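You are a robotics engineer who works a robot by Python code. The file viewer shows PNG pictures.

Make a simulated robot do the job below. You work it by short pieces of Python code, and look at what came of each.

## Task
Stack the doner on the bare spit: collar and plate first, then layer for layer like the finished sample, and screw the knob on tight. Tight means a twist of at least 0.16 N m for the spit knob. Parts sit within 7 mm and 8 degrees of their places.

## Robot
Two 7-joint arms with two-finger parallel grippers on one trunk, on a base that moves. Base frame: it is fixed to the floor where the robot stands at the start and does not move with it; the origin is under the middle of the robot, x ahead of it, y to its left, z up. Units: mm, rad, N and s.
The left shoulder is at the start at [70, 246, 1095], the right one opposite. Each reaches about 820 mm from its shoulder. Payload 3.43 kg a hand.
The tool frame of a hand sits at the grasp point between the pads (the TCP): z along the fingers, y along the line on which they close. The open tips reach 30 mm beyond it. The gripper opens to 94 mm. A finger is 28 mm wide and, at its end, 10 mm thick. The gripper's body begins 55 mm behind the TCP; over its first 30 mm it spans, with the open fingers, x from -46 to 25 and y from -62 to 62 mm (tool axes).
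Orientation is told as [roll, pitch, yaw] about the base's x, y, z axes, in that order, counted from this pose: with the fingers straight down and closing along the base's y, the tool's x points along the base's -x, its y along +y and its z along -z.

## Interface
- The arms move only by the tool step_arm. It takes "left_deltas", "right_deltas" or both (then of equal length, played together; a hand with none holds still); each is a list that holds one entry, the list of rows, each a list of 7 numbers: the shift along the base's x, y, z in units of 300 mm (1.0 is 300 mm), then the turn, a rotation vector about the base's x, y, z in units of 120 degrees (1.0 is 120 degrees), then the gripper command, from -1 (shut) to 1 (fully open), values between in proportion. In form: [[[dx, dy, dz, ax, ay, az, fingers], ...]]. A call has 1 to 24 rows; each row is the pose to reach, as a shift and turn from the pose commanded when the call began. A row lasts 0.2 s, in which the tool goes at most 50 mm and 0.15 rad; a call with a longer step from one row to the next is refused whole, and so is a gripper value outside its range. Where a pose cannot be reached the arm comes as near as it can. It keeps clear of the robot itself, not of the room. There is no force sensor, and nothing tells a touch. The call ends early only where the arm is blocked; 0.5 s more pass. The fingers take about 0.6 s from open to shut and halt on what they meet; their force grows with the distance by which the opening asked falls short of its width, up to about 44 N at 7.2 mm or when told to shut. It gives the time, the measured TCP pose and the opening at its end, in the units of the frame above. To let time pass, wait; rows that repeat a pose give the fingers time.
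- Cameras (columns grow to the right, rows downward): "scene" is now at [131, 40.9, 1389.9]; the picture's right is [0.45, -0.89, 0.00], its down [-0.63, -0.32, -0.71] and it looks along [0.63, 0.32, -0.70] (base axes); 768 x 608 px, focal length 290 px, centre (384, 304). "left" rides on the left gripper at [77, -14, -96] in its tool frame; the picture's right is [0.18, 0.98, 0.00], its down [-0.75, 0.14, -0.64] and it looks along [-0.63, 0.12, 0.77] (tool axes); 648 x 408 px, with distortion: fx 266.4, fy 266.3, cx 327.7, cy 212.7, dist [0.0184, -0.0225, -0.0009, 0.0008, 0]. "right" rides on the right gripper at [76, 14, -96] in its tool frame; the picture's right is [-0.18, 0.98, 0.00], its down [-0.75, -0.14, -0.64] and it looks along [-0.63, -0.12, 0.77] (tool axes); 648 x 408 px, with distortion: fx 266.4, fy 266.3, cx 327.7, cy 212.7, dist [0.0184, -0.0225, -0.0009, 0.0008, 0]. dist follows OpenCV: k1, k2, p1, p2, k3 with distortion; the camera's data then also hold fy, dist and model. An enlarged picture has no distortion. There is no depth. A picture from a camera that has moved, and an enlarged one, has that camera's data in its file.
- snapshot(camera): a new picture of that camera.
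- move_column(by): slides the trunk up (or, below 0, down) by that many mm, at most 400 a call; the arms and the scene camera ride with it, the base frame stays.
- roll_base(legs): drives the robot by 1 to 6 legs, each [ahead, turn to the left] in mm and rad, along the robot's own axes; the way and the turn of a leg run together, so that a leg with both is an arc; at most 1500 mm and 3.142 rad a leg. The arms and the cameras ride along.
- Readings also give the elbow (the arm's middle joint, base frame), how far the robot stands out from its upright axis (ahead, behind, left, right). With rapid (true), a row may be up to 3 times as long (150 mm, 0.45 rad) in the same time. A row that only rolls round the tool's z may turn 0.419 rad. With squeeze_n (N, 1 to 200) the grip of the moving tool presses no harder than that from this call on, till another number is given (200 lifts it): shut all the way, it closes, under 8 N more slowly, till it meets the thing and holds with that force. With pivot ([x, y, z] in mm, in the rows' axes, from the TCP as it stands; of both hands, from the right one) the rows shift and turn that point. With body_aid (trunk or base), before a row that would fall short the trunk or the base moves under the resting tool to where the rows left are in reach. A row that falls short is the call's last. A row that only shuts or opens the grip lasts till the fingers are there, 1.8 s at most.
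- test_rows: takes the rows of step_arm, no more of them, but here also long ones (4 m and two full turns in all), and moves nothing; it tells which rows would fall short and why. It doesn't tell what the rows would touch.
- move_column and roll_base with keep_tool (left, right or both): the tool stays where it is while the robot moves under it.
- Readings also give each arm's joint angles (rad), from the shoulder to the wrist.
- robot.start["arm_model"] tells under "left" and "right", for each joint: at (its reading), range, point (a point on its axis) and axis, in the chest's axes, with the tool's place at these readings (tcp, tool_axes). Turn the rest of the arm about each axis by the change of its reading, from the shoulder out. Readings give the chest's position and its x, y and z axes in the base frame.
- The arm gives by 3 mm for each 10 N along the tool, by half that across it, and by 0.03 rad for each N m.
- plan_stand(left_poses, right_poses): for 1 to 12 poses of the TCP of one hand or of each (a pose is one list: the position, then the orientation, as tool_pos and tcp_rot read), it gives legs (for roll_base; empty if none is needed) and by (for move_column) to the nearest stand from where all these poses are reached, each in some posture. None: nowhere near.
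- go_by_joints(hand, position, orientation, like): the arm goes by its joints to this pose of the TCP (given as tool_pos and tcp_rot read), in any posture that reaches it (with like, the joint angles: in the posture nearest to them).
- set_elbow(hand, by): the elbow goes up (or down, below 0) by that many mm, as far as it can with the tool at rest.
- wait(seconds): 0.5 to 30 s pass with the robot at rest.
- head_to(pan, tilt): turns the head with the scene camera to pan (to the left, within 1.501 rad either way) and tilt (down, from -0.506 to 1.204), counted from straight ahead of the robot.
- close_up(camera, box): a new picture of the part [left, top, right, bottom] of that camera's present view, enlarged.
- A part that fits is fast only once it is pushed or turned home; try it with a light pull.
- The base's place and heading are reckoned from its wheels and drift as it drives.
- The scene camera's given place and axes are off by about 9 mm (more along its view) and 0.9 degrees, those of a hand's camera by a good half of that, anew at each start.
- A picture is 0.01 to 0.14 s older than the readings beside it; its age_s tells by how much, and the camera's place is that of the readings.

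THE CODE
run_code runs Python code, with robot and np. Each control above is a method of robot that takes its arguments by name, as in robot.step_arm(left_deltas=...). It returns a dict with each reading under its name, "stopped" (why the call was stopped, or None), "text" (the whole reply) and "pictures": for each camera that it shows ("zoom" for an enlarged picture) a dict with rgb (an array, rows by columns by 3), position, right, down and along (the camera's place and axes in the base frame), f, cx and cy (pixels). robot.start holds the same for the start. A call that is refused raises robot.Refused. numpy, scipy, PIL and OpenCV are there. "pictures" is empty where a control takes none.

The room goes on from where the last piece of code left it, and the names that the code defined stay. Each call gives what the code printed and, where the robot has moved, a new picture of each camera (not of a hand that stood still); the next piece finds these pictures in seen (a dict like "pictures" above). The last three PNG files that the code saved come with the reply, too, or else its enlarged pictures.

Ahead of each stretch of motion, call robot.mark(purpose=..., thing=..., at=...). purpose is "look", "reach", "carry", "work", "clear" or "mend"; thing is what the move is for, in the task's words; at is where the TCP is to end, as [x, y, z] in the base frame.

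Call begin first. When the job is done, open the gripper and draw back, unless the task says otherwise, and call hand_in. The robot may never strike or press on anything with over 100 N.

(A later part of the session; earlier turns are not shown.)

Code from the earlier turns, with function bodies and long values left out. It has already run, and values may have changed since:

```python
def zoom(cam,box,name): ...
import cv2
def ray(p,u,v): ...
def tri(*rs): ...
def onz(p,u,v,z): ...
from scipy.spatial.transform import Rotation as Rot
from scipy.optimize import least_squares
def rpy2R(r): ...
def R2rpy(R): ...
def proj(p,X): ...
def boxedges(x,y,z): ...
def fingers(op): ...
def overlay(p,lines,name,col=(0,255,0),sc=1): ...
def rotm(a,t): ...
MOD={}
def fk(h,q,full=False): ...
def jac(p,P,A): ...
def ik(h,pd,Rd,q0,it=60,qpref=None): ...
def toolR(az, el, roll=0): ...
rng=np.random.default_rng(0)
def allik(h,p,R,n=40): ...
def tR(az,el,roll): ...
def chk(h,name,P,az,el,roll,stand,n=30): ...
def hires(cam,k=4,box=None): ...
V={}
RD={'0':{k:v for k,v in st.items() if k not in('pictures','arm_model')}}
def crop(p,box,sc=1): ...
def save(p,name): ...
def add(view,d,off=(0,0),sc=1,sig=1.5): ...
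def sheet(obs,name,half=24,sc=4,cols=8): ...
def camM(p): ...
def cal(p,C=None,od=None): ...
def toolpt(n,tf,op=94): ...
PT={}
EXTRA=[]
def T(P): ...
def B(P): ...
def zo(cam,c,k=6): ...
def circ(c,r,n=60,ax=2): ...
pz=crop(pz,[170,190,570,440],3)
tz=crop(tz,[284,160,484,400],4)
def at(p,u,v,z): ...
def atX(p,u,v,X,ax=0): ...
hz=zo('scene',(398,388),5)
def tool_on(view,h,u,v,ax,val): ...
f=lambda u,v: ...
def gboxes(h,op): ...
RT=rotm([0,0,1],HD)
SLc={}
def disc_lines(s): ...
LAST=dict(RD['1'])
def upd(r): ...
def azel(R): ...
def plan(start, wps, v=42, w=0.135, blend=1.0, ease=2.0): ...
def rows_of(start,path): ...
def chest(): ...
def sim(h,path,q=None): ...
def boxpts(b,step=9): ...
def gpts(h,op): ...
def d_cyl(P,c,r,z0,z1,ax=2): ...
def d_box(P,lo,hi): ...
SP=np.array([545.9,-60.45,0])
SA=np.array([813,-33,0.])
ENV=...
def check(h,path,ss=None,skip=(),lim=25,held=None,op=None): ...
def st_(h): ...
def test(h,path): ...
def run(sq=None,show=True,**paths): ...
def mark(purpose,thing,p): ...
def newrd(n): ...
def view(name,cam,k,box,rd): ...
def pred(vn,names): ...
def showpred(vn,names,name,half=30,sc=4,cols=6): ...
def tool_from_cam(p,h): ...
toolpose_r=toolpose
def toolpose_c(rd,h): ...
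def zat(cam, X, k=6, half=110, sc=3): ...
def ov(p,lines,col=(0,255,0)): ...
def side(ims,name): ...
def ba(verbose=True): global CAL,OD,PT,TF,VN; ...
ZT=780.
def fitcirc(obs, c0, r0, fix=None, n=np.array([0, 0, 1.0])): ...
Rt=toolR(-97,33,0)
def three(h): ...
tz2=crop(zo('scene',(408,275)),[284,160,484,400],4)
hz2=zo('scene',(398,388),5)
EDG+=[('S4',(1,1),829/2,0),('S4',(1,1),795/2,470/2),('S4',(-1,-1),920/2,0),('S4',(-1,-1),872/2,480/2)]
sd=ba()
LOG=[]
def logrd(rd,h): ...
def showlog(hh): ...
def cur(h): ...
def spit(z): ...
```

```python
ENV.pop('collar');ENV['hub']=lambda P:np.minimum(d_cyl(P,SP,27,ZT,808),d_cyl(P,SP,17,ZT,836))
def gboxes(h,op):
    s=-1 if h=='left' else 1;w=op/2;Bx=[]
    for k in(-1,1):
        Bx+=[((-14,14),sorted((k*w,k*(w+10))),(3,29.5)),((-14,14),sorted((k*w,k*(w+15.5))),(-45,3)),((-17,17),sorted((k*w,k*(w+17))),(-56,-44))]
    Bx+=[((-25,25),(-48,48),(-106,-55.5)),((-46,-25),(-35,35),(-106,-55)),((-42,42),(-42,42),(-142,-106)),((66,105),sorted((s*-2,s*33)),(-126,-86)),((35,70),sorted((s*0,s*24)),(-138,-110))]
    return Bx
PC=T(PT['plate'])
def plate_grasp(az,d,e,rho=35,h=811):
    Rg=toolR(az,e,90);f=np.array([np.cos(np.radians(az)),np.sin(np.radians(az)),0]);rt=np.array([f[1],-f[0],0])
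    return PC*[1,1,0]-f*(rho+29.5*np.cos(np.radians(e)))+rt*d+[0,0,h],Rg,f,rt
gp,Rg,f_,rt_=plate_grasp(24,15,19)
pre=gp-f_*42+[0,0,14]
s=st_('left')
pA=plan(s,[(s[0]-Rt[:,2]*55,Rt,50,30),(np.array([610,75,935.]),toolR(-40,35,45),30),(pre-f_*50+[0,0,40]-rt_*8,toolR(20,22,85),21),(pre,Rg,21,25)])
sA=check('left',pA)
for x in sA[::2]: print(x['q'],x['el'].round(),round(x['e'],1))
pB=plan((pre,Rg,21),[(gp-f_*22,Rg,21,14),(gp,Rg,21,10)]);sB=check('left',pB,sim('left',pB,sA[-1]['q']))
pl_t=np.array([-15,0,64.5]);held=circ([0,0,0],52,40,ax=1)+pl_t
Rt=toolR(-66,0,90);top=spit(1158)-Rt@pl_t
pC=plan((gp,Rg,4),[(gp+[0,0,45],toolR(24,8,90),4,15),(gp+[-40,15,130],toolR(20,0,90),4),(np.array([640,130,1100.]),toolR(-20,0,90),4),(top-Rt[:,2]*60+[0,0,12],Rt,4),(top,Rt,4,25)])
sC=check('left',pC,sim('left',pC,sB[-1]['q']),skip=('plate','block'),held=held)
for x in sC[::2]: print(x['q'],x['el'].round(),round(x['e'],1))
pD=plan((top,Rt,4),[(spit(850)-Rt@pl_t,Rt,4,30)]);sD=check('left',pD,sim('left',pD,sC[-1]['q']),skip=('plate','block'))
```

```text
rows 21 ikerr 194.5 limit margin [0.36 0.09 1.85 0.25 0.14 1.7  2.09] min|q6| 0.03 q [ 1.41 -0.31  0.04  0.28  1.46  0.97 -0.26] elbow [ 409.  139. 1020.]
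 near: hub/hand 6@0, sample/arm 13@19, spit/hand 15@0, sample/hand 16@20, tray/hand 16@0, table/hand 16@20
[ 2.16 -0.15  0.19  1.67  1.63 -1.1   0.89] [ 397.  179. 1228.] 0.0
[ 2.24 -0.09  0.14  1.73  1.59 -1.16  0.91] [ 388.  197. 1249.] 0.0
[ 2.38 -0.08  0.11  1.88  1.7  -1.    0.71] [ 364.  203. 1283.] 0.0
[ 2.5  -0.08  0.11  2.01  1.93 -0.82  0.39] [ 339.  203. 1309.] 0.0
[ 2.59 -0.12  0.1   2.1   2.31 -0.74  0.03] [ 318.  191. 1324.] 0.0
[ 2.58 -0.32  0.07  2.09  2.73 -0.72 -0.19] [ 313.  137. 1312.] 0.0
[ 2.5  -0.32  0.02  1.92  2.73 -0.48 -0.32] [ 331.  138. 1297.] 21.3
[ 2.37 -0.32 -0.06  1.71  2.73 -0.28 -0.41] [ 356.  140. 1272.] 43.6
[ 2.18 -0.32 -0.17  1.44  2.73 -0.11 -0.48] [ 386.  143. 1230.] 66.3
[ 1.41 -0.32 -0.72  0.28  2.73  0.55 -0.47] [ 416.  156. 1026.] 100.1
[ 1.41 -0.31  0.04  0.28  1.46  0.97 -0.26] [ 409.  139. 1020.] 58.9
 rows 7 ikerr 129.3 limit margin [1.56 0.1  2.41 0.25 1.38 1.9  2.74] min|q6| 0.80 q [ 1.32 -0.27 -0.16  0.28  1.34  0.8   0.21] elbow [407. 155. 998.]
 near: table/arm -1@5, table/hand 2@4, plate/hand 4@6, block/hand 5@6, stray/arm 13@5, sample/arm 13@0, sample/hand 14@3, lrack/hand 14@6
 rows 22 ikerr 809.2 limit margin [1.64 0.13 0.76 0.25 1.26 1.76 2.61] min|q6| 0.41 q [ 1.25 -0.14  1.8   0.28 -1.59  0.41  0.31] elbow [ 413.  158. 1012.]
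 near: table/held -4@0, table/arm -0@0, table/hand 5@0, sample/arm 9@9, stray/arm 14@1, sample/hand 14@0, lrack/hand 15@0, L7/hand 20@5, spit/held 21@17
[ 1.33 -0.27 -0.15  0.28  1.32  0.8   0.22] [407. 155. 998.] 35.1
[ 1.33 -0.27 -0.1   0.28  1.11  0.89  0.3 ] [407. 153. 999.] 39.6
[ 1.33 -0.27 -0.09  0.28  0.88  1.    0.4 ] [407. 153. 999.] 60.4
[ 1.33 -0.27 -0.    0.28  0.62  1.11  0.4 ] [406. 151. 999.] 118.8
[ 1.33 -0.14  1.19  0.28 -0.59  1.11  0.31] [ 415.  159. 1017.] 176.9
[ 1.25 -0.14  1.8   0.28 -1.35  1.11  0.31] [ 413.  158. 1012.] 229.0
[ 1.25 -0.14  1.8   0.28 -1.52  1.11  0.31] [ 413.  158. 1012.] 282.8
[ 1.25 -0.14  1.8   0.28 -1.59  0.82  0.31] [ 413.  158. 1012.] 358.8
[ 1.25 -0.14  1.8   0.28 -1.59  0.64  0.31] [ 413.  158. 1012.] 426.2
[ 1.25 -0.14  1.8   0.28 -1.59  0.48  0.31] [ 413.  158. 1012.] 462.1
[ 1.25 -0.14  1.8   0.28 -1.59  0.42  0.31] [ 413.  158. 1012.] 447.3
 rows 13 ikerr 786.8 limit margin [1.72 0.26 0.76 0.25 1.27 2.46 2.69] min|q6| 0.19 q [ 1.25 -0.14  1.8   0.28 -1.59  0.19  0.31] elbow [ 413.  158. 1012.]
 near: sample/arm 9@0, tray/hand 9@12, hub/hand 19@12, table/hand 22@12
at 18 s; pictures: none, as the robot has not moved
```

```python
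def ik(h,pd,Rd,q0,it=60,avoid=0.0):
    q=np.array(q0,float);rg=MOD[h]['rg']
    for k in range(it):
        p,R,P,A=fk(h,q,True)
        e=np.r_[(pd-p)/300,Rot.from_matrix(Rd@R.T).as_rotvec()]
        if np.linalg.norm(e)<2e-4 and k>0: break
        J=jac(p,P,A);w=np.ones(7);dq0=np.zeros(7)
        for _ in range(4):
            Jw=J*w;dq=dq0+w*(Jw.T@np.linalg.solve(Jw@Jw.T+1e-4*np.eye(6),e-J@dq0))
            n=np.abs(dq).max()
            if n>0.3: dq*=0.3/n
            bad=((q+dq<rg[:,0]+0.02)&(dq<0))|((q+dq>rg[:,1]-0.02)&(dq>0))
            bad&=w>0
            if not bad.any(): break
            w[bad]=0;dq0[bad]=(np.clip(q+dq,rg[:,0]+0.02,rg[:,1]-0.02)-q)[bad]
        if avoid and k==0:
            g=np.maximum(0,0.3-(q-rg[:,0]))-np.maximum(0,0.3-(rg[:,1]-q));nv=np.linalg.svd(J)[2][-1];dq=dq+avoid*nv*(nv@g)
        q=np.clip(q+dq,rg[:,0],rg[:,1])
    p,R=fk(h,q);return q,np.linalg.norm(pd-p),np.linalg.norm(Rot.from_matrix(Rd@R.T).as_rotvec())
def swivel(h,sh,el,wr):
    a=(wr-sh)/np.linalg.norm(wr-sh);up=np.array([0,0,1.])-a[2]*a;up/=np.linalg.norm(up);out=np.cross(up,a)*(1 if h=='left' else -1)
    return np.degrees(np.arctan2((el-sh)@out,(el-sh)@up))
def sim(h,path,q=None,avoid=0.3):
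    q=np.array(LAST[h+'_joint angles']) if q is None else q;cp,cR=chest();out=[]
    for p,R,g in path:
        q,e,er=ik(h,cR.T@(B(p)-cp),cR.T@RT@R,q,it=20,avoid=avoid)
        _,_,P,A=fk(h,q,True)
        d=dict(q=q,e=e,er=er,sh=T(cR@P[1]+cp),el=T(cR@P[3]+cp),wr=T(cR@P[5]+cp),a6=T(cR@A[5]));d['psi']=swivel(h,d['sh'],d['el'],d['wr']);out.append(d)
    return out
def family(h,name,p,R,n=70):
    cp,cR=chest();rg=MOD[h]['rg'];S=[]
    for i in range(n):
        q0=rng.uniform(rg[:,0],rg[:,1]);q0[:4]=rng.uniform([0.8,-0.3,-1,0.8],[2.9,1.8,2,2.4])
        q,e,er=ik(h,cR.T@(B(p)-cp),cR.T@RT@R,q0,it=40)
        if e<0.5 and er<0.004 and q[0]>0.5:
            P=fk(h,q,True)[2];w=[T(cR@P[i]+cp) for i in(1,3,5)];S.append((swivel(h,*w),q,w[1]))
    print(name)
    for sg in(-1,1):
        last=-999
        for ps,q,el in sorted(S,key=lambda x:x[0]):
            if np.sign(q[5])==sg and ps>last+20 and -30<ps<125: print('   psi %4.0f'%ps,q,el.round());last=ps
family('left','plate grasp',gp,Rg)
family('left','plate top',top,Rt)
family('left','plate low',spit(850)-Rt@pl_t,Rt)
Rk=toolR(0,35,0)
family('left','L4 pick',SLc['L4']['c']-Rk[:,2]*52,Rk)
print(sim('left',[st_('left')])[0]['psi'])
```

```text
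plate grasp
   psi  -16 [ 1.67 -0.38 -0.23  0.92 -1.67 -0.73 -2.01] [ 415.  126. 1092.]
   psi    6 [ 1.68 -0.2   0.11  0.92 -1.89 -0.9  -2.06] [ 427.  166. 1095.]
   psi   47 [ 1.54  0.11  0.75  0.92 -2.3  -1.14 -2.26] [ 432.  238. 1063.]
   psi   72 [ 1.37  0.22  1.16  0.92 -2.56 -1.22 -2.43] [ 423.  265. 1025.]
   psi   95 [ 1.17  0.26  1.57  0.92 -2.83 -1.25 -2.61] [408. 274. 984.]
   psi  -16 [ 1.66 -0.38 -0.23  0.92  1.1   0.73  0.75] [ 415.  126. 1092.]
   psi    5 [ 1.68 -0.2   0.11  0.92  0.79  0.89  0.61] [ 427.  166. 1095.]
   psi   28 [ 1.62 -0.02  0.45  0.92  0.47  1.04  0.43] [ 433.  207. 1084.]
   psi   51 [1.51 0.13 0.82 0.92 0.16 1.16 0.22] [ 431.  243. 1057.]
   psi   73 [ 1.36  0.23  1.18  0.92 -0.11  1.23  0.03] [ 423.  266. 1023.]
   psi  102 [ 1.11  0.26  1.69  0.92 -0.47  1.24 -0.22] [403. 273. 971.]
plate top
   psi   29 [ 2.95  0.45  0.38  2.34  2.17 -0.88 -0.92] [ 223.  346. 1350.]
   psi   66 [ 2.46  0.97  0.89  2.34  2.08 -0.27 -1.54] [ 275.  455. 1225.]
   psi   92 [ 1.6   1.09  1.76  2.34 -2.05 -0.21  2.31] [ 305.  472. 1105.]
   psi  124 [ 0.85  0.78  2.53  2.34 -1.73 -0.72  1.94] [323. 421. 969.]
   psi   38 [ 2.87  0.6   0.46  2.34 -1.42  0.73  1.73] [ 236.  381. 1325.]
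   psi   74 [ 2.24  1.05  1.11  2.34 -0.87  0.15  1.12] [ 285.  466. 1189.]
   psi   99 [ 1.37  1.05  2.    2.34  1.09  0.32 -1.17] [ 311.  467. 1073.]
plate low
   psi    0 [ 2.   -0.19  0.09  2.03  2.84 -1.94 -0.97] [ 413.  169. 1185.]
   psi   27 [ 1.92  0.22  0.3   2.03  2.38 -1.51 -1.35] [ 421.  282. 1165.]
   psi   56 [ 1.69  0.63  0.62  2.03  1.96 -1.02 -1.62] [ 390.  384. 1101.]
   psi   86 [ 1.18  0.92  1.22  2.03  1.47 -0.55 -1.72] [ 324.  441. 1010.]
   psi  111 [ 0.53  0.91  1.93  2.03  0.47 -0.22 -1.12] [255. 441. 929.]
   psi  -12 [ 2.01 -0.38 -0.    2.03 -1.53  2.13  0.91] [ 398.  120. 1181.]
   psi   11 [ 1.98 -0.03  0.17  2.03 -1.59  1.78  0.91] [ 420.  213. 1182.]
   psi   45 [ 1.8   0.49  0.48  2.03 -1.69  1.21  0.94] [ 406.  350. 1129.]
   psi   84 [ 1.22  0.91  1.18  2.03 -1.92  0.57  1.13] [ 329.  439. 1016.]
   psi  106 [ 0.64  0.93  1.81  2.03 -2.5   0.26  1.65] [268. 444. 943.]
L4 pick
   psi  -12 [ 2.31  0.08 -0.34  2.01  2.84 -0.86  0.63] [ 374.  261. 1269.]
   psi   55 [ 2.41  1.11  0.18  2.01 -2.84 -0.58 -1.09] [ 257.  485. 1175.]
   psi   78 [ 1.72  1.42  1.03  2.01 -2.56 -0.69 -1.65] [ 216.  511. 1090.]
   psi  -27 [ 2.22 -0.13 -0.46  2.01 -0.8   0.98 -2.75] [ 388.  203. 1249.]
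   psi    8 [ 2.4   0.38 -0.2   2.01 -0.61  0.71  2.97] [ 346.  342. 1271.]
   psi   30 [ 2.45  0.71 -0.05  2.01 -0.37  0.6   2.47] [ 307.  419. 1244.]
   psi   52 [ 2.42  1.06  0.14  2.01 -0.04  0.58  1.84] [ 263.  479. 1185.]
   psi   74 [2.01 1.38 0.71 2.01 0.2  0.66 1.23] [ 223.  509. 1106.]
5.266436090447189
at 18 s; pictures: none, as the robot has not moved
```

```python
def ikpsi(h,p,R,psi,q0):
    cp,cR=chest();pd,Rd=cR.T@(B(p)-cp),cR.T@RT@R
    def f(q):
        pp,RR,P,A=fk(h,q,True);w=[T(cR@P[i]+cp) for i in(1,3,5)]
        return np.r_[(pp-pd)/300,Rot.from_matrix(RR@Rd.T).as_rotvec(),np.radians(swivel(h,*w)-psi)*0.2]
    rg=MOD[h]['rg'];s=least_squares(f,np.clip(q0,rg[:,0]+1e-3,rg[:,1]-1e-3),bounds=(rg[:,0],rg[:,1]));return s.x,np.abs(s.fun).max()
def jpath(h,q0,q1,g,n=20):
    cp,cR=chest();path=[];ss=[]
    for t in np.linspace(0,1,n):
        q=q0+(q1-q0)*t;p,R,P,A=fk(h,q,True);path.append((T(cR@p+cp),RT.T@cR@R,g))
        ss.append(dict(q=q,e=0,er=0,sh=T(cR@P[1]+cp),el=T(cR@P[3]+cp),wr=T(cR@P[5]+cp),a6=T(cR@A[5])))
    return path,ss
s=st_('left');Rt=s[1]
pA=plan(s,[(s[0]-Rt[:,2]*50,Rt,50,30),(np.array([565,85,945.]),toolR(-85,33,10),21)]);sA=check('left',pA)
pp=gp-f_*62+[0,0,62]-rt_*4;Rpp=toolR(22,21,90)
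qj,e=ikpsi('left',pp,Rpp,48,np.array([1.54,0.11,0.75,0.92,0.22,1.14,0.26]));print(pp,qj,e)
pJ,sJ=jpath('left',sA[-1]['q'],qj,21);check('left',pJ,sJ,lim=60)
for x in pJ[::2]: print(x[0].round(),azel(x[1]).round())
pB=plan((pp,Rpp,21),[(gp-f_*30+[0,0,8],Rg,21,25),(gp-f_*20,Rg,21,14),(gp,Rg,21,10)]);sB=check('left',pB,sim('left',pB,qj))
Rt=toolR(-66,0,90);top=spit(1158)-Rt@pl_t
pC=plan((gp,Rg,4),[(gp+[0,0,45],toolR(24,8,90),4,15),(gp+[-50,20,130],toolR(18,0,90),4),(np.array([640,110,1100.]),toolR(-25,0,90),4),(top-Rt[:,2]*60+[0,0,12],Rt,4),(top,Rt,4,25)])
sC=check('left',pC,sim('left',pC,sB[-1]['q']),skip=('plate','block'),held=held)
for x in sC[::2]: print(x['q'],round(x['psi']),round(x['e'],1))
pD=plan((top,Rt,4),[(spit(850)-Rt@pl_t,Rt,4,30)]);sD=check('left',pD,sim('left',pD,sC[-1]['q']),skip=('plate','block'));print(sD[-1]['psi'])
```

```text
rows 7 ikerr 0.1 limit margin [0.46 0.26 2.37 0.6  1.24 1.65 2.09] min|q6| 1.10 q [ 2.5   0.07 -0.01  1.91  1.55 -1.22  0.86] elbow [ 339.  249. 1309.]
 near: hub/hand 6@0, spit/hand 15@0, tray/hand 16@0
[773.32 142.91 873.  ] [1.8  0.24 0.76 1.41 0.19 1.36 0.21] 2.2357223430794093e-09
 rows 20 ikerr 0.0 limit margin [0.46 0.47 1.81 0.6  1.31 1.5  2.14] min|q6| 0.00 q [1.8  0.24 0.76 1.41 0.19 1.36 0.21] elbow [ 427.  276. 1140.]
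 near: table/hand 10@10, stray/hand 15@13, sample/hand 20@19, tray/hand 34@7, L7/hand 47@19
[565.  85. 945.] [-85.  33.  10.]
[586.  78. 907.] [-80.  41.  15.]
[608.  75. 875.] [-72.  48.  23.]
[634.  73. 851.] [-60.  52.  35.]
[662.  74. 835.] [-45.  54.  51.]
[691.  77. 829.] [-29.  51.  66.]
[718.  83. 830.] [-15.  46.  78.]
[742.  94. 839.] [-3. 39. 85.]
[761. 109. 852.] [ 7. 32. 89.]
[771. 130. 866.] [17. 24. 90.]
 rows 8 ikerr 0.0 limit margin [1.17 0.52 1.78 0.88 2.67 1.51 2.74] min|q6| 1.15 q [1.52 0.12 0.78 0.92 0.19 1.15 0.24] elbow [ 432.  240. 1060.]
 near: table/hand 2@5, plate/hand 4@7, block/hand 5@7, sample/hand 14@6, lrack/hand 14@7, table/arm 15@7
 rows 22 ikerr 0.1 limit margin [0.28 0.51 1.34 0.08 1.98 1.36 1.84] min|q6| 0.02 q [ 2.24  1.05  1.11  2.34 -0.87  0.15  1.12] elbow [ 285.  466. 1189.]
 near: table/held -4@0, table/hand 5@0, sample/hand 14@0, L7/hand 14@5, lrack/hand 15@0, table/arm 15@0, spit/held 20@16
[1.53 0.12 0.78 0.92 0.19 1.16 0.25] 49 0.0
[1.57 0.11 0.73 0.97 0.1  1.25 0.3 ] 46 0.0
[ 1.7   0.15  0.66  1.17 -0.03  1.38  0.36] 42 0.0
[ 1.95  0.28  0.57  1.56 -0.2   1.5   0.42] 38 0.0
[ 2.19  0.42  0.53  1.89 -0.36  1.4   0.49] 39 0.0
[ 2.4   0.6   0.51  2.12 -0.47  1.16  0.56] 45 0.0
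[ 2.59  0.8   0.5   2.27 -0.54  0.84  0.66] 52 0.0
[ 2.69  1.01  0.52  2.37 -0.65  0.51  0.8 ] 62 0.0
[ 2.58  1.23  0.76  2.42 -0.79  0.14  1.04] 76 0.0
[ 2.16  1.25  1.23  2.41 -0.85 -0.02  1.14] 83 0.0
[ 2.24  1.06  1.11  2.34 -0.87  0.14  1.13] 75 0.0
 rows 13 ikerr 0.1 limit margin [0.74 1.25 1.46 0.15 1.01 2.17 1.88] min|q6| 0.16 q [ 1.38  0.85  0.99  2.03 -1.85  0.69  1.06] elbow [ 347.  430. 1040.]
 near: tray/hand 9@12, table/arm 14@12, hub/hand 19@12, table/hand 22@12
76.64828012191992
at 18 s; pictures: none, as the robot has not moved
```

```python
s=st_('left');Rt0=s[1]
pA=plan(s,[(s[0]-Rt0[:,2]*50,Rt0,50,30),(np.array([580,85,1020.]),toolR(-80,30,20),21)]);sA=check('left',pA)
pp=gp-f_*62+[0,0,125]-rt_*28;Rpp=toolR(18,21,90)
for psi in (25,35):
    print('psi',psi)
    qj,e=ikpsi('left',pp,Rpp,psi,np.array([1.54,0.11,0.75,0.92,0.22,1.14,0.26]));print(pp,qj,e)
    pJ,sJ=jpath('left',sA[-1]['q'],qj,21);check('left',pJ,sJ,lim=70);print(min(x[0][2] for x in pJ))
    pB=plan((pp,Rpp,21),[(gp-f_*48+[0,0,35]-rt_*4,Rg,21,30),(gp-f_*30+[0,0,8],Rg,21,25),(gp-f_*20,Rg,21,14),(gp,Rg,21,10)]);sB=check('left',pB,sim('left',pB,qj));print(sB[-1]['psi'])
    for via in ([(gp+[-40,22,130],toolR(14,0,90),4),(np.array([700,130,1100.]),toolR(-35,0,90),4),(top+[45,45,12],Rt,4)],
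                [(gp+[-40,22,130],toolR(14,0,90),4),(np.array([680,90,1120.]),toolR(-40,0,90),4),(top+[35,25,12],Rt,4)]):
        pC=plan((gp,Rg,4),[(gp+[0,0,45],toolR(24,8,90),4,15)]+via+[(top,Rt,4,25)])
        sC=check('left',pC,sim('left',pC,sB[-1]['q']),skip=('plate','block','table'),held=held);print([round(x['psi']) for x in sC])
        pD=plan((top,Rt,4),[(spit(850)-Rt@pl_t,Rt,4,30)]);sD=check('left',pD,sim('left',pD,sC[-1]['q']),skip=('plate','block'));print(sD[-1]['psi'])
```

```text
rows 9 ikerr 0.1 limit margin [0.3  0.26 2.37 0.6  1.24 1.63 2.09] min|q6| 1.10 q [ 2.67  0.1  -0.    1.92  1.55 -1.23  0.87] elbow [ 301.  257. 1338.]
 near: hub/hand 6@0, spit/hand 15@0, tray/hand 16@0
psi 25
[763.56 164.84 936.  ] [2.17 0.13 0.44 1.61 0.46 1.09 0.49] 1.5158245029548805e-15
 rows 20 ikerr 0.0 limit margin [0.3  0.5  2.13 0.6  1.31 1.63 2.13] min|q6| 0.01 q [2.17 0.13 0.44 1.61 0.46 1.09 0.49] elbow [ 397.  251. 1236.]
 near: sample/hand 33@19, L7/hand 37@15, L6/hand 64@17
906.6188019349869
 rows 10 ikerr 0.1 limit margin [0.81 0.36 2.13 0.88 2.36 1.69 2.49] min|q6| 1.03 q [ 1.63 -0.04  0.42  0.92  0.5   1.03  0.44] elbow [ 433.  204. 1085.]
 near: table/hand 2@7, plate/hand 4@9, block/hand 5@9, sample/hand 14@8, lrack/hand 14@9, table/arm 17@9
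26.0726698615026
 rows 22 ikerr 0.1 limit margin [0.05 0.33 2.15 0.17 1.19 1.56 1.07] min|q6| 0.81 q [ 2.91  0.52  0.42  2.34 -1.43  0.81  1.74] elbow [ 229.  364. 1339.]
 near: L7/hand 12@5, sample/hand 14@0, lrack/hand 15@0, spit/held 22@18
[26, 24, 22, 20, 17, 13, 11, 11, 11, 13, 15, 19, 23, 26, 29, 31, 32, 33, 33, 33, 33, 33]
 rows 13 ikerr 0.0 limit margin [0.07 0.83 2.13 0.15 1.19 1.59 1.28] min|q6| 0.80 q [ 1.83  0.43  0.44  2.03 -1.68  1.28  0.94] elbow [ 411.  336. 1138.]
 near: tray/hand 9@12, table/arm 10@12, hub/hand 19@12, table/hand 22@12
41.18623952048157
 rows 21 ikerr 0.1 limit margin [0.07 0.33 2.13 0.17 1.28 1.56 1.12] min|q6| 0.76 q [ 2.89  0.57  0.44  2.34 -1.42  0.76  1.73] elbow [ 233.  374. 1331.]
 near: L7/hand 12@5, sample/hand 14@0, lrack/hand 15@0, sample/held 20@11, spit/held 22@17
[26, 24, 22, 20, 17, 13, 11, 11, 11, 13, 15, 18, 23, 27, 30, 32, 34, 35, 35, 35, 36]
 rows 13 ikerr 0.0 limit margin [0.09 0.85 2.11 0.15 1.18 1.61 1.29] min|q6| 0.76 q [ 1.82  0.45  0.45  2.03 -1.68  1.25  0.94] elbow [ 409.  341. 1135.]
 near: tray/hand 9@12, table/arm 10@12, hub/hand 19@12, table/hand 22@12
42.81404808819978
psi 35
[763.56 164.84 936.  ] [2.1  0.24 0.56 1.61 0.36 1.18 0.35] 6.35698900926703e-14
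 rows 20 ikerr 0.0 limit margin [0.3  0.5  2.   0.6  1.31 1.63 2.13] min|q6| 0.04 q [2.1  0.24 0.56 1.61 0.36 1.18 0.35] elbow [ 402.  282. 1218.]
 near: sample/hand 33@19, L7/hand 40@17, L6/hand 64@19
904.1594157543453
 rows 10 ikerr 0.1 limit margin [0.87 0.43 2.   0.88 2.49 1.61 2.6 ] min|q6| 1.09 q [1.59 0.03 0.57 0.92 0.37 1.09 0.36] elbow [ 433.  220. 1076.]
 near: table/hand 2@7, plate/hand 4@9, block/hand 5@9, sample/hand 14@8, lrack/hand 14@9, table/arm 16@9
35.57331814219488
 rows 22 ikerr 0.1 limit margin [0.21 0.41 1.95 0.17 1.1  1.51 1.  ] min|q6| 0.50 q [ 2.73  0.79  0.61  2.34 -1.36  0.51  1.66] elbow [ 255.  422. 1283.]
 near: L7/hand 12@5, sample/hand 14@0, lrack/hand 15@0, spit/held 22@18
[35, 34, 32, 30, 27, 24, 22, 22, 24, 26, 29, 33, 38, 43, 47, 51, 52, 52, 52, 53, 51, 51]
 rows 13 ikerr 0.0 limit margin [0.25 0.96 1.95 0.15 1.15 1.75 1.37] min|q6| 0.52 q [ 1.75  0.56  0.55  2.03 -1.71  1.11  0.96] elbow [ 398.  369. 1115.]
 near: tray/hand 9@12, table/arm 11@12, hub/hand 19@12, table/hand 22@12
51.04770340928709
 rows 21 ikerr 0.1 limit margin [0.27 0.41 1.92 0.17 1.25 1.51 1.11] min|q6| 0.46 q [ 2.7   0.81  0.64  2.34 -1.35  0.48  1.64] elbow [ 257.  427. 1276.]
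 near: L7/hand 12@5, sample/hand 14@0, lrack/hand 15@0, sample/held 20@11, spit/held 22@17
[35, 34, 32, 30, 27, 24, 22, 23, 24, 26, 29, 32, 37, 42, 47, 51, 54, 55, 55, 53, 53]
 rows 13 ikerr 0.0 limit margin [0.28 0.98 1.93 0.15 1.15 1.77 1.38] min|q6| 0.49 q [ 1.74  0.58  0.56  2.03 -1.71  1.1   0.96] elbow [ 397.  372. 1112.]
 near: tray/hand 9@12, table/arm 11@12, hub/hand 19@12, table/hand 22@12
52.08152502621763
at 18 s; pictures: none, as the robot has not moved
```

```python
s=st_('left');Rt0=s[1]
pA=plan(s,[(s[0]-Rt0[:,2]*50,Rt0,50,30),(np.array([590,100,1030.]),toolR(-75,30,25),21)]);sA=check('left',pA)
pp=np.array([735,160,975.]);Rpp=toolR(14,21,90)
qj,e=ikpsi('left',pp,Rpp,30,np.array([2.1,0.24,0.56,1.61,0.36,1.18,0.35]));print(pp,qj,e)
pJ,sJ=jpath('left',sA[-1]['q'],qj,21);check('left',pJ,sJ,lim=80);print(min(x[0][2] for x in pJ))
def gj(h,p,R,q):
    r=upd(robot.go_by_joints(hand=h,position=[float(x) for x in B(p)],orientation=[float(x) for x in R2rpy(RT@R)],like=[float(x) for x in q]))
    c=cur(h);print(h,'at',c[0],azel(c[1]),'q',LAST[h+'_joint angles'],'stopped',r['stopped'],'t',LAST['time_s']);return r
mark("clear","collar",pA[-1][0])
r=run(left=pA)
pJ,sJ=jpath('left',np.array(LAST['left_joint angles']),qj,21);check('left',pJ,sJ,lim=80)
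```

```text
rows 9 ikerr 0.1 limit margin [0.26 0.26 2.37 0.59 1.24 1.66 2.09] min|q6| 1.10 q [ 2.7   0.1  -0.03  1.93  1.57 -1.2   0.8 ] elbow [ 292.  260. 1343.]
 near: hub/hand 6@0, spit/hand 15@0, tray/hand 16@0
[735. 160. 975.] [2.3  0.24 0.5  1.79 0.4  1.11 0.42] 1.932000118416941e-12
 rows 20 ikerr 0.0 limit margin [0.26 0.51 2.07 0.59 1.29 1.66 2.2 ] min|q6| 0.02 q [2.3  0.24 0.5  1.79 0.4  1.11 0.42] elbow [ 373.  283. 1265.]
 near: sample/hand 59@19, L7/hand 61@15, L6/hand 67@16
928.4662587969226
left at [ 590.07  101.47 1032.63] [-75.09  29.94  25.34] err [0.07 1.47 2.63] [ 0.02 -0.3  -0.26] open 21.1 q [2.705, 0.098, -0.042, 1.929, 1.581, -1.213, 0.799] elbow [ 293.  259. 1344.] chest [71.5, 15.0, 1094.6] t 19.8
 rows 20 ikerr 0.0 limit margin [0.26 0.5  2.07 0.58 1.28 1.65 2.2 ] min|q6| 0.01 q [2.3  0.24 0.5  1.79 0.4  1.11 0.42] elbow [ 374.  284. 1264.]
 near: sample/hand 59@19, L7/hand 60@15, L6/hand 66@15
at 20 s; pictures: scene, left
```

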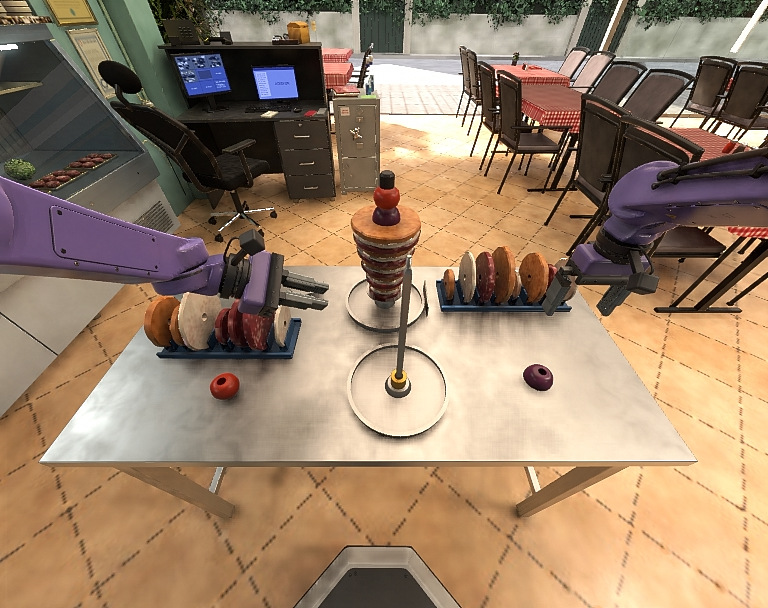

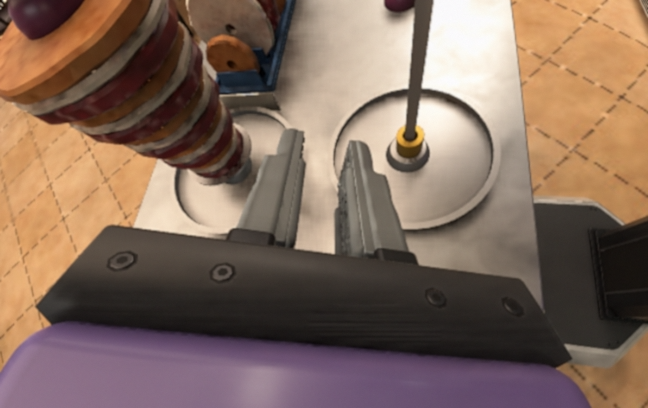

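```python
newrd('5');view('L5','left',3,[0,0,520,240],'5')
pp=np.array([735,158,962.])
qj,e=ikpsi('left',pp,Rpp,30,qj)
pJ,sJ=jpath('left',np.array(LAST['left_joint angles']),qj,21);check('left',pJ,sJ,lim=80);print(min(x[0][2] for x in pJ),qj)
mark("reach","plate",gp)
r=gj('left',pp,Rpp,qj)
```

```text
rows 20 ikerr 0.0 limit margin [0.26 0.5  2.07 0.58 1.28 1.65 2.2 ] min|q6| 0.02 q [2.27 0.23 0.5  1.78 0.37 1.13 0.44] elbow [ 379.  281. 1257.]
 near: L7/hand 54@14, sample/hand 58@19, L6/hand 66@14
918.654307200348 [2.27 0.23 0.5  1.78 0.37 1.13 0.44]
left at [735.41 158.22 962.15] [14.   21.07 90.01] q [2.26, 0.236, 0.501, 1.78, 0.367, 1.127, 0.431] stopped None t 23.0
at 23 s; pictures: scene, left, 227_zoom.png, 228_zoom.png, 229_zoom.png
```

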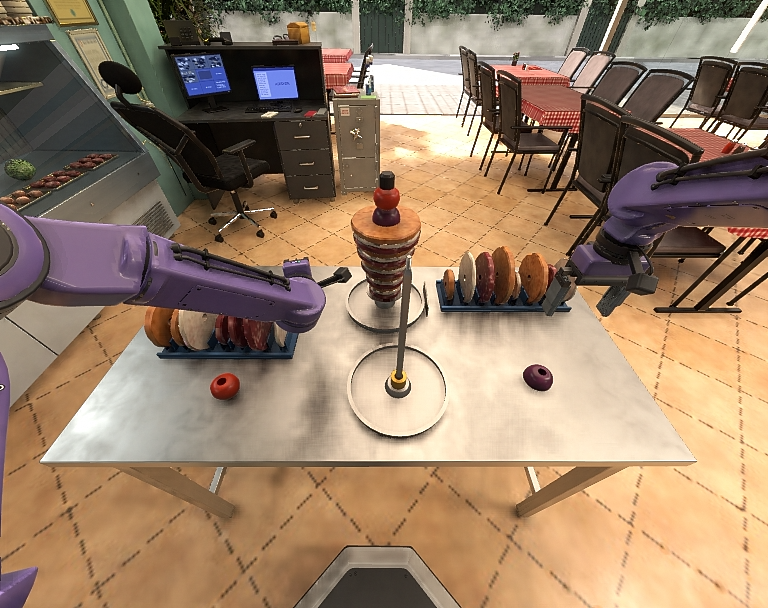

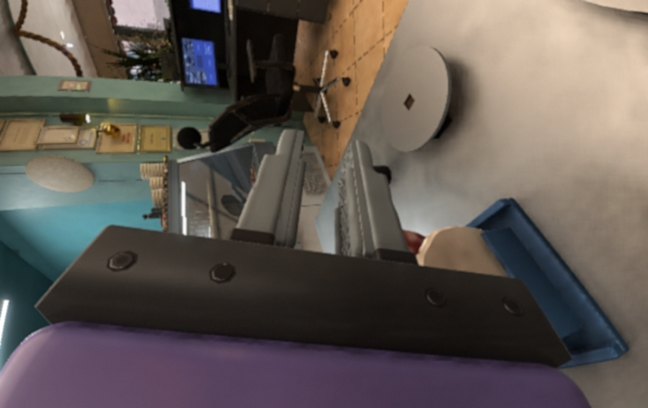

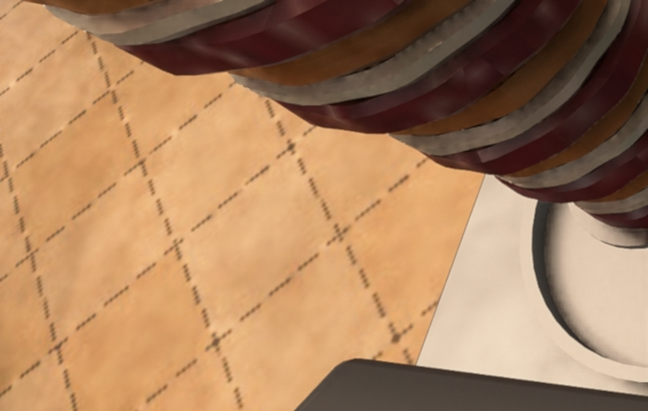

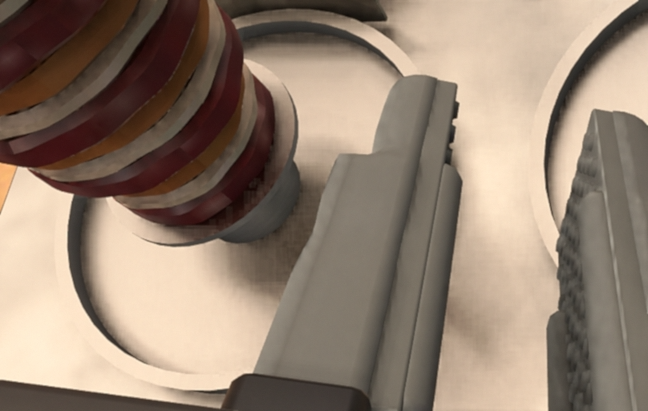

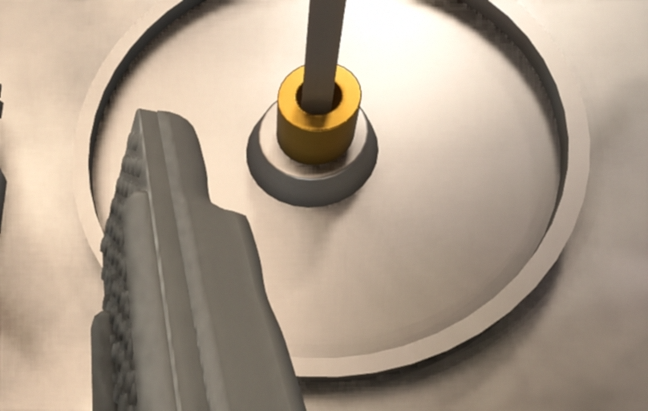

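```python
newrd('6');view('L6','left',4,[350,20,512,200],'6')
def plate_lines(PC,yaw=0):
    Rz=rotm([0,0,1],yaw)
    return [circ(PC,52),circ(PC-[0,0,4],52),np.array([[1,1,0],[1,-1,0],[-1,-1,0],[-1,1,0],[1,1,0]])*6.35@Rz.T+PC]+[L+PC for L in boxedges((-42,-30),(-12,12),(ZT-PC[2],-4))]
a=crop(V['L6'],[60,50,500,580],2)
b=V['L5']
side([ov(a,plate_lines(PC)),ov(crop(b,[0,0,1000,720],1),[circ(SA+[0,0,798],112),circ(SA+[0,0,798],104),circ(SA+[0,0,839],52),circ(SA+[0,0,1052],79)])],'a.png')
```

```text
at 23 s; pictures: a.png
```

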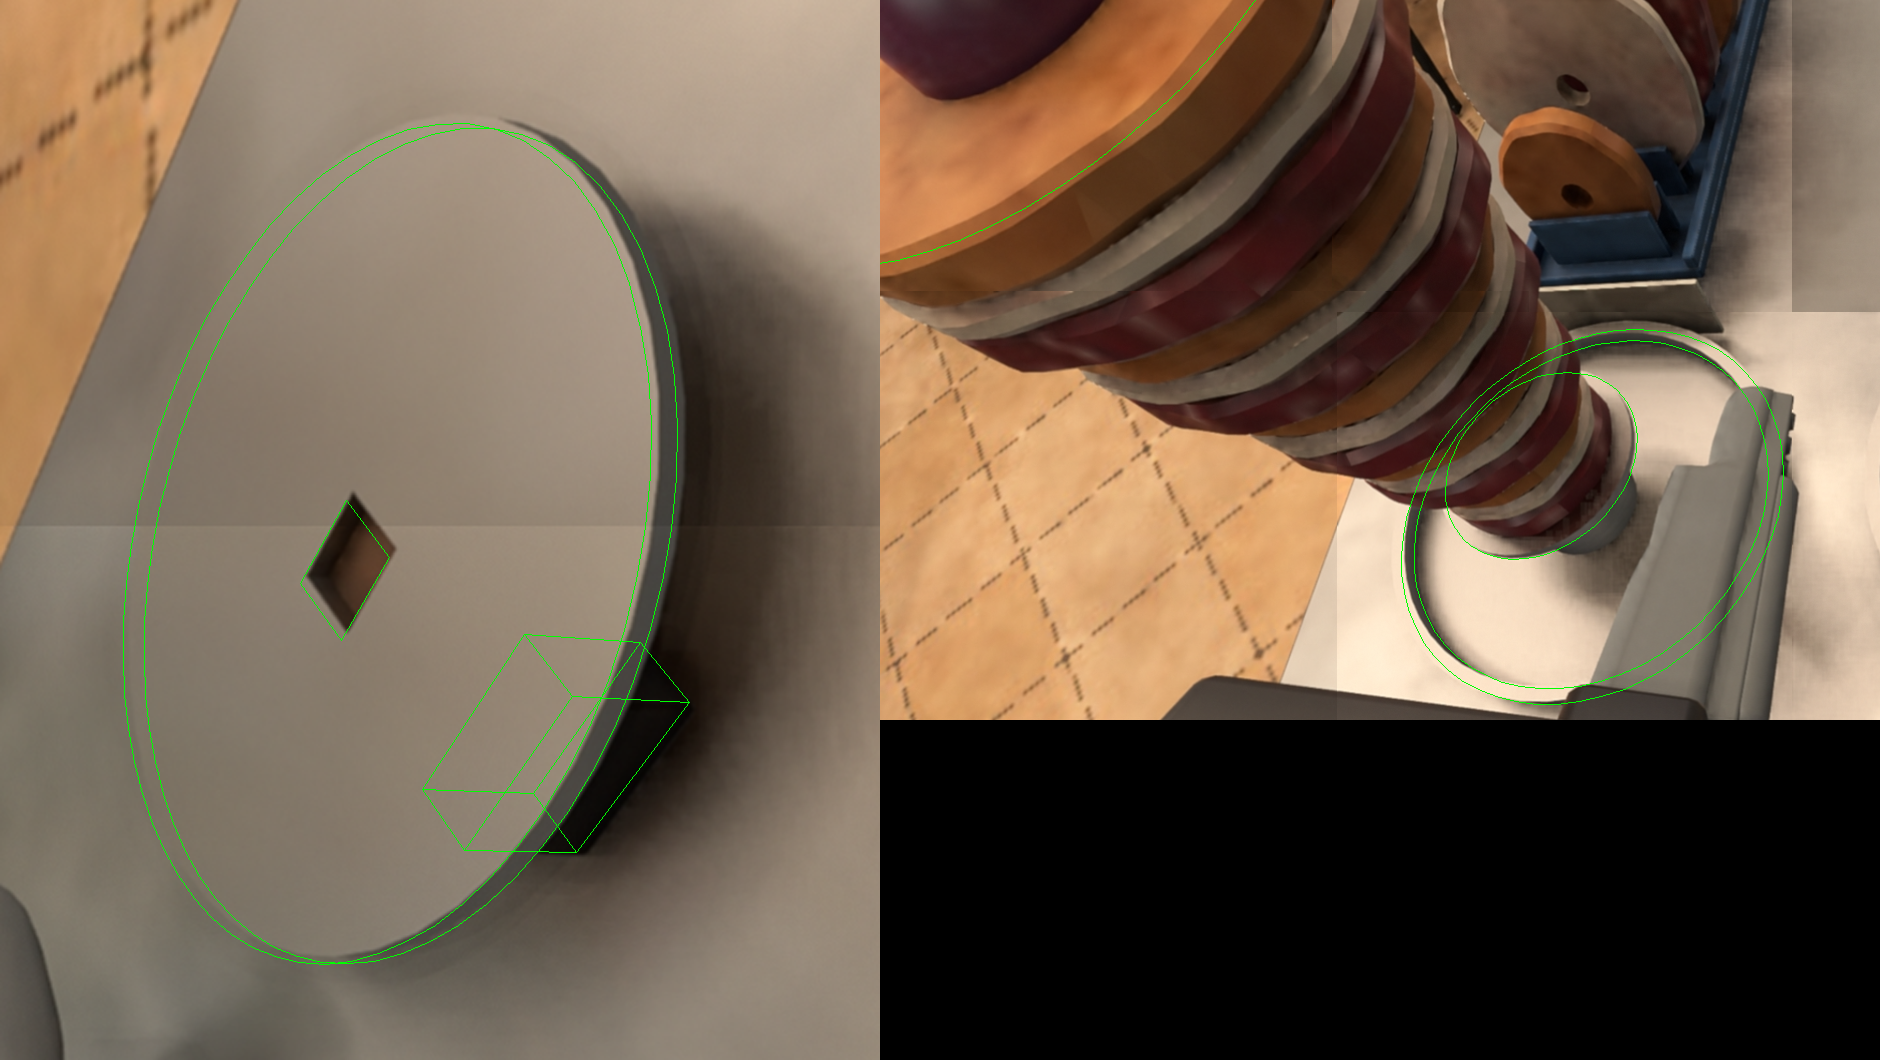

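```python
pz['rd']='1';V['Sp']=pz
add('Sp',dict(plate=(752,272),blkL=(655,548.5),blkR=(797,547.5),ph1=(722,247),ph2=(797,248),ph3=(784,297),ph4=(706,296)),sig=3)
add('L6',dict(plate=(350.5,562),blkR=(694,703,2),blkL=(583,854,2),ph1=(305,575),ph2=(353,491),ph3=(396,549),ph4=(348,632)),off=(60,50),sc=2,sig=1.2)
add('L5',dict(wR=(1573-880,90),oRs=(1577-880,195)),sig=2)
add('L3',dict(oRs=(317,643)),sig=2.5)
EXTRA.append(lambda p:[(p['blkL'][2]-p['tNL'][2])/.5,(p['blkR'][2]-p['tNL'][2])/.5]+[(p['ph%d'%i][2]-p['plate'][2])/.1 for i in(1,2,3,4)])
sd=ba()
for n in('plate','ph1','ph2','ph3','ph4','blkL','blkR','tNL','tip','hub','wR','oRs'): print(n,T(PT[n]),sd[n])
SA[:2]=(814,-35)
```

```text
cost 41.2
scene [-0.58  0.27 -0.49] [ 6.65  0.35 11.67] +- [0.05 0.04 0.03] [0.49 0.55 0.43]
left [-0.13  0.03 -0.45] [2.64 6.33 5.66] +- [0.06 0.05 0.06] [0.31 0.36 0.41]
right [0.25 0.16 0.04] [ 5.25  3.45 11.9 ] +- [0.11 0.1  0.09] [0.32 0.41 0.46]
od [-0.56  1.34 -0.  ] {'sx': 24.3, 'sz': -65.1, 'sy1': 39.4, 'sy2': 21.6, 'tx': 13.5, 'ty': 48.0, 'tz': 29.1}
  res ['L0', 'T_tipmm'] [-1.75  3.31]
  res ['R0', 'T_tippm'] [-0.97 -3.9 ]
plate [884.16 203.54 802.07] [1.09 1.18 1.3 ]
ph1 [890.71 209.99 802.08] [1.13 1.3  1.3 ]
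ph2 [890.48 197.11 802.07] [1.15 1.24 1.3 ]
ph3 [877.75 197.14 802.08] [1.09 1.21 1.3 ]
ph4 [877.78 209.89 802.07] [1.07 1.27 1.3 ]
blkL [839.88 215.33 780.27] [0.88 1.07 1.09]
blkR [840.27 191.81 780.21] [0.9  1.02 1.1 ]
tNL [394.43 617.12 780.26] [0.56 0.98 1.01]
tip [ 547.64  -61.88 1143.86] [0.39 0.32 0.63]
hub [546.02 -61.64 807.76] [0.4  0.38 1.19]
wR [ 841.34 -255.37  860.04] [1.57 0.64 1.53]
oRs [ 840.43 -204.97  837.6 ] [2.65 1.31 2.75]
at 23 s; pictures: none, as the robot has not moved
```

```python
PC=T(PT['plate']);ZT=780.2
ENV['plate']=lambda P:d_cyl(P,PC,52,PC[2]-4,PC[2]);ENV['block']=lambda P:d_box(P,[PC[0]-44,PC[1]-12,ZT],[PC[0]+44,PC[1]+12,PC[2]-4])
gp,Rg,f_,rt_=plate_grasp(24,15,18.5,rho=36,h=810.7)
pre=gp-f_*28+[0,0,6]
s=st_('left')
pB=plan(s,[(gp-f_*52+[0,0,50]-rt_*6,Rg,20,34),(pre-f_*4+[0,0,10],Rg,20,22),(pre,Rg,20,10)]);sB=check('left',pB)
r=run(left=pB)
def finger_lines(h,op=None):
    p,R=cur(h);op=LAST[h+'_opening'] if op is None else op
    return [L@R.T+p for k in(-1,1) for L in boxedges((-13.6,13.6),(k*(op/2+1),k*(op/2+10)),(3,29.3))]
a=zat('left',PC-f_*40+[0,0,-5],3,(200,200),2.4)
side([ov(a,plate_lines(PC)+finger_lines('left'))],'a.png')
```

```text
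rows 9 ikerr 0.0 limit margin [0.72 0.4  2.07 0.74 2.47 1.63 2.54] min|q6| 1.13 q [ 1.69 -0.01  0.47  1.09  0.39  1.17  0.46] elbow [ 434.  211. 1105.]
 near: table/hand 8@8, plate/hand 15@8, sample/hand 15@8, table/arm 21@8, block/hand 23@8
left at [806.41 152.32 818.27] [24.06 18.55 90.11] err [ 0.18 -0.11  1.57] [0.08 0.09 0.03] open 19.8 q [1.689, -0.007, 0.478, 1.084, 0.394, 1.162, 0.449] elbow [ 432.  213. 1104.] chest [72.1, 13.9, 1095.6] t 25.3
at 25 s; pictures: scene, left, a.png
```

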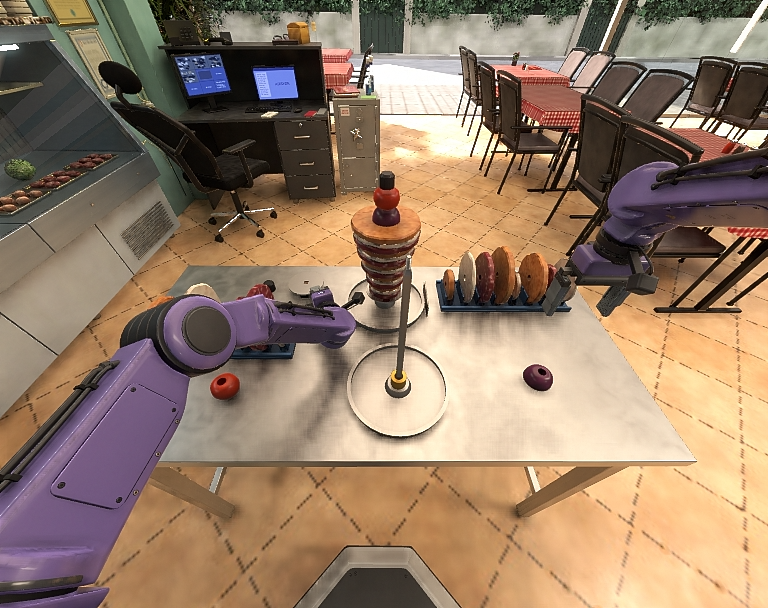

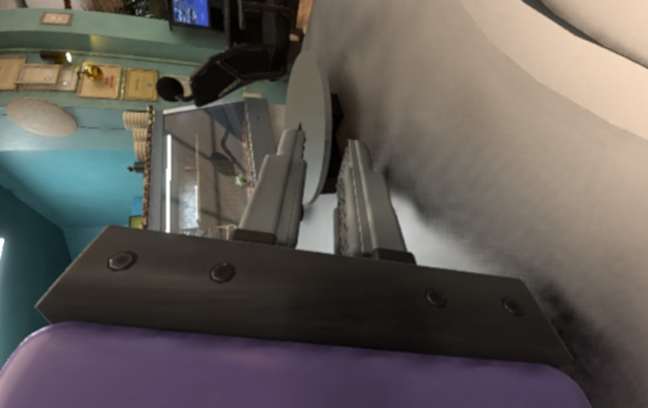

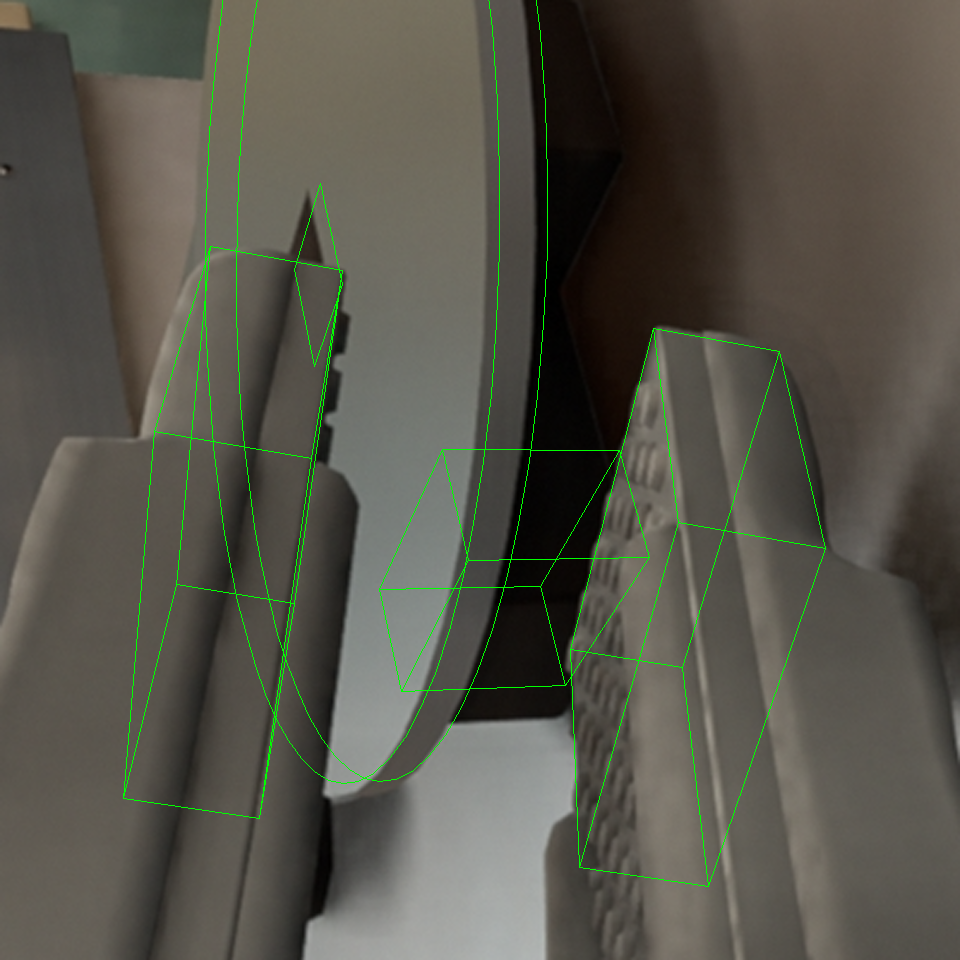

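```python
newrd('7');view('L7','left',4,[250,30,412,230],'7')
def gam(p,g):
    q=dict(p);q['rgb']=(255*(p['rgb']/255.)**g).astype(np.uint8);return q
save(gam(crop(V['L7'],[60,40,500,760],1.7),0.5),'a.png')
print(a['f'],a['cx'],a['cy'])
a['rd']='7';V['L7b']=a
print(at(a,620,155,ZT)-PC,at(a,562,290,ZT)-PC,at(a,578,0,ZT)-PC,at(a,575,718,ZT)-PC)
```

```text
1921.9199999999998 504.9599999999999 852.24
[ -7.42 -26.77 -21.87] [ -8.54  -9.34 -21.87] [ 11.34 -27.41 -21.87] [-46.07  11.63 -21.87]
at 25 s; pictures: a.png
```

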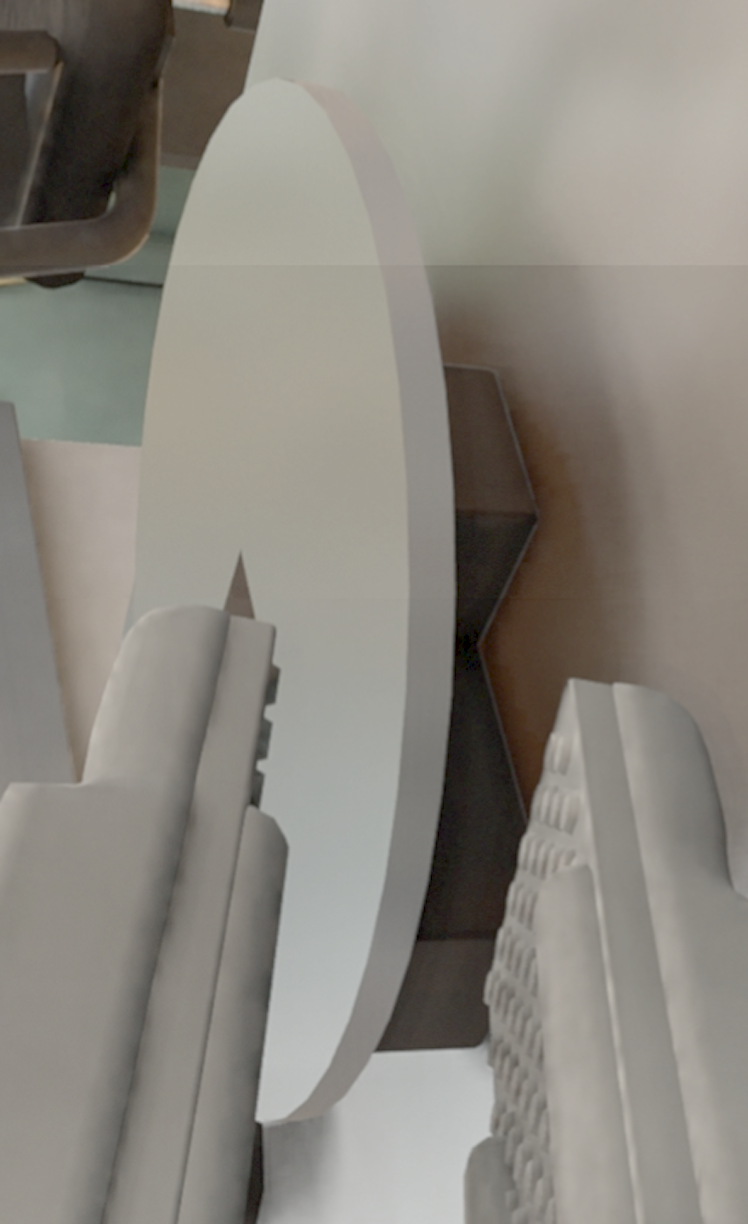

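```python
V.pop('L7b')
add('L7',dict(ph2=(240,549),blkL=(484,1045,3)),off=(60,40),sc=1.7,sig=1.5)
sd=ba()
for n in('plate','ph1','ph2','ph3','ph4','blkL','blkR','tNL','tip','hub'): print(n,T(PT[n]),sd[n])
PC=T(PT['plate'])
side([ov(gam(crop(V['L7'],[60,40,500,760],1.4),0.5),plate_lines(PC)+finger_lines('left'))],'a.png')
```

```text
cost 42.8
scene [-0.58  0.27 -0.48] [ 6.62  0.37 11.66] +- [0.05 0.04 0.03] [0.49 0.54 0.42]
left [-0.14  0.01 -0.44] [2.72 6.33 5.72] +- [0.05 0.05 0.06] [0.31 0.36 0.41]
right [0.25 0.17 0.04] [ 5.22  3.45 11.9 ] +- [0.11 0.1  0.09] [0.32 0.41 0.46]
od [-0.52  1.34 -0.  ] {'sx': 24.4, 'sz': -65.1, 'sy1': 39.4, 'sy2': 21.6, 'tx': 13.6, 'ty': 48.0, 'tz': 29.1}
  res ['L0', 'T_tipmm'] [-1.68  3.38]
  res ['R0', 'T_tippm'] [-1.05 -3.82]
plate [882.63 202.91 803.52] [0.61 0.71 0.57]
ph1 [889.12 209.27 803.52] [0.65 0.8  0.58]
ph2 [889.02 196.48 803.53] [0.56 0.79 0.57]
ph3 [876.23 196.49 803.52] [0.62 0.75 0.58]
ph4 [876.26 209.17 803.52] [0.62 0.78 0.58]
blkL [838.94 215.02 781.04] [0.59 0.87 0.73]
blkR [839.71 191.61 780.86] [0.77 0.9  0.89]
tNL [394.44 616.69 780.89] [0.55 0.9  0.76]
tip [ 547.56  -61.88 1143.94] [0.39 0.32 0.62]
hub [545.98 -61.65 807.88] [0.4  0.38 1.18]
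at 25 s; pictures: a.png
```

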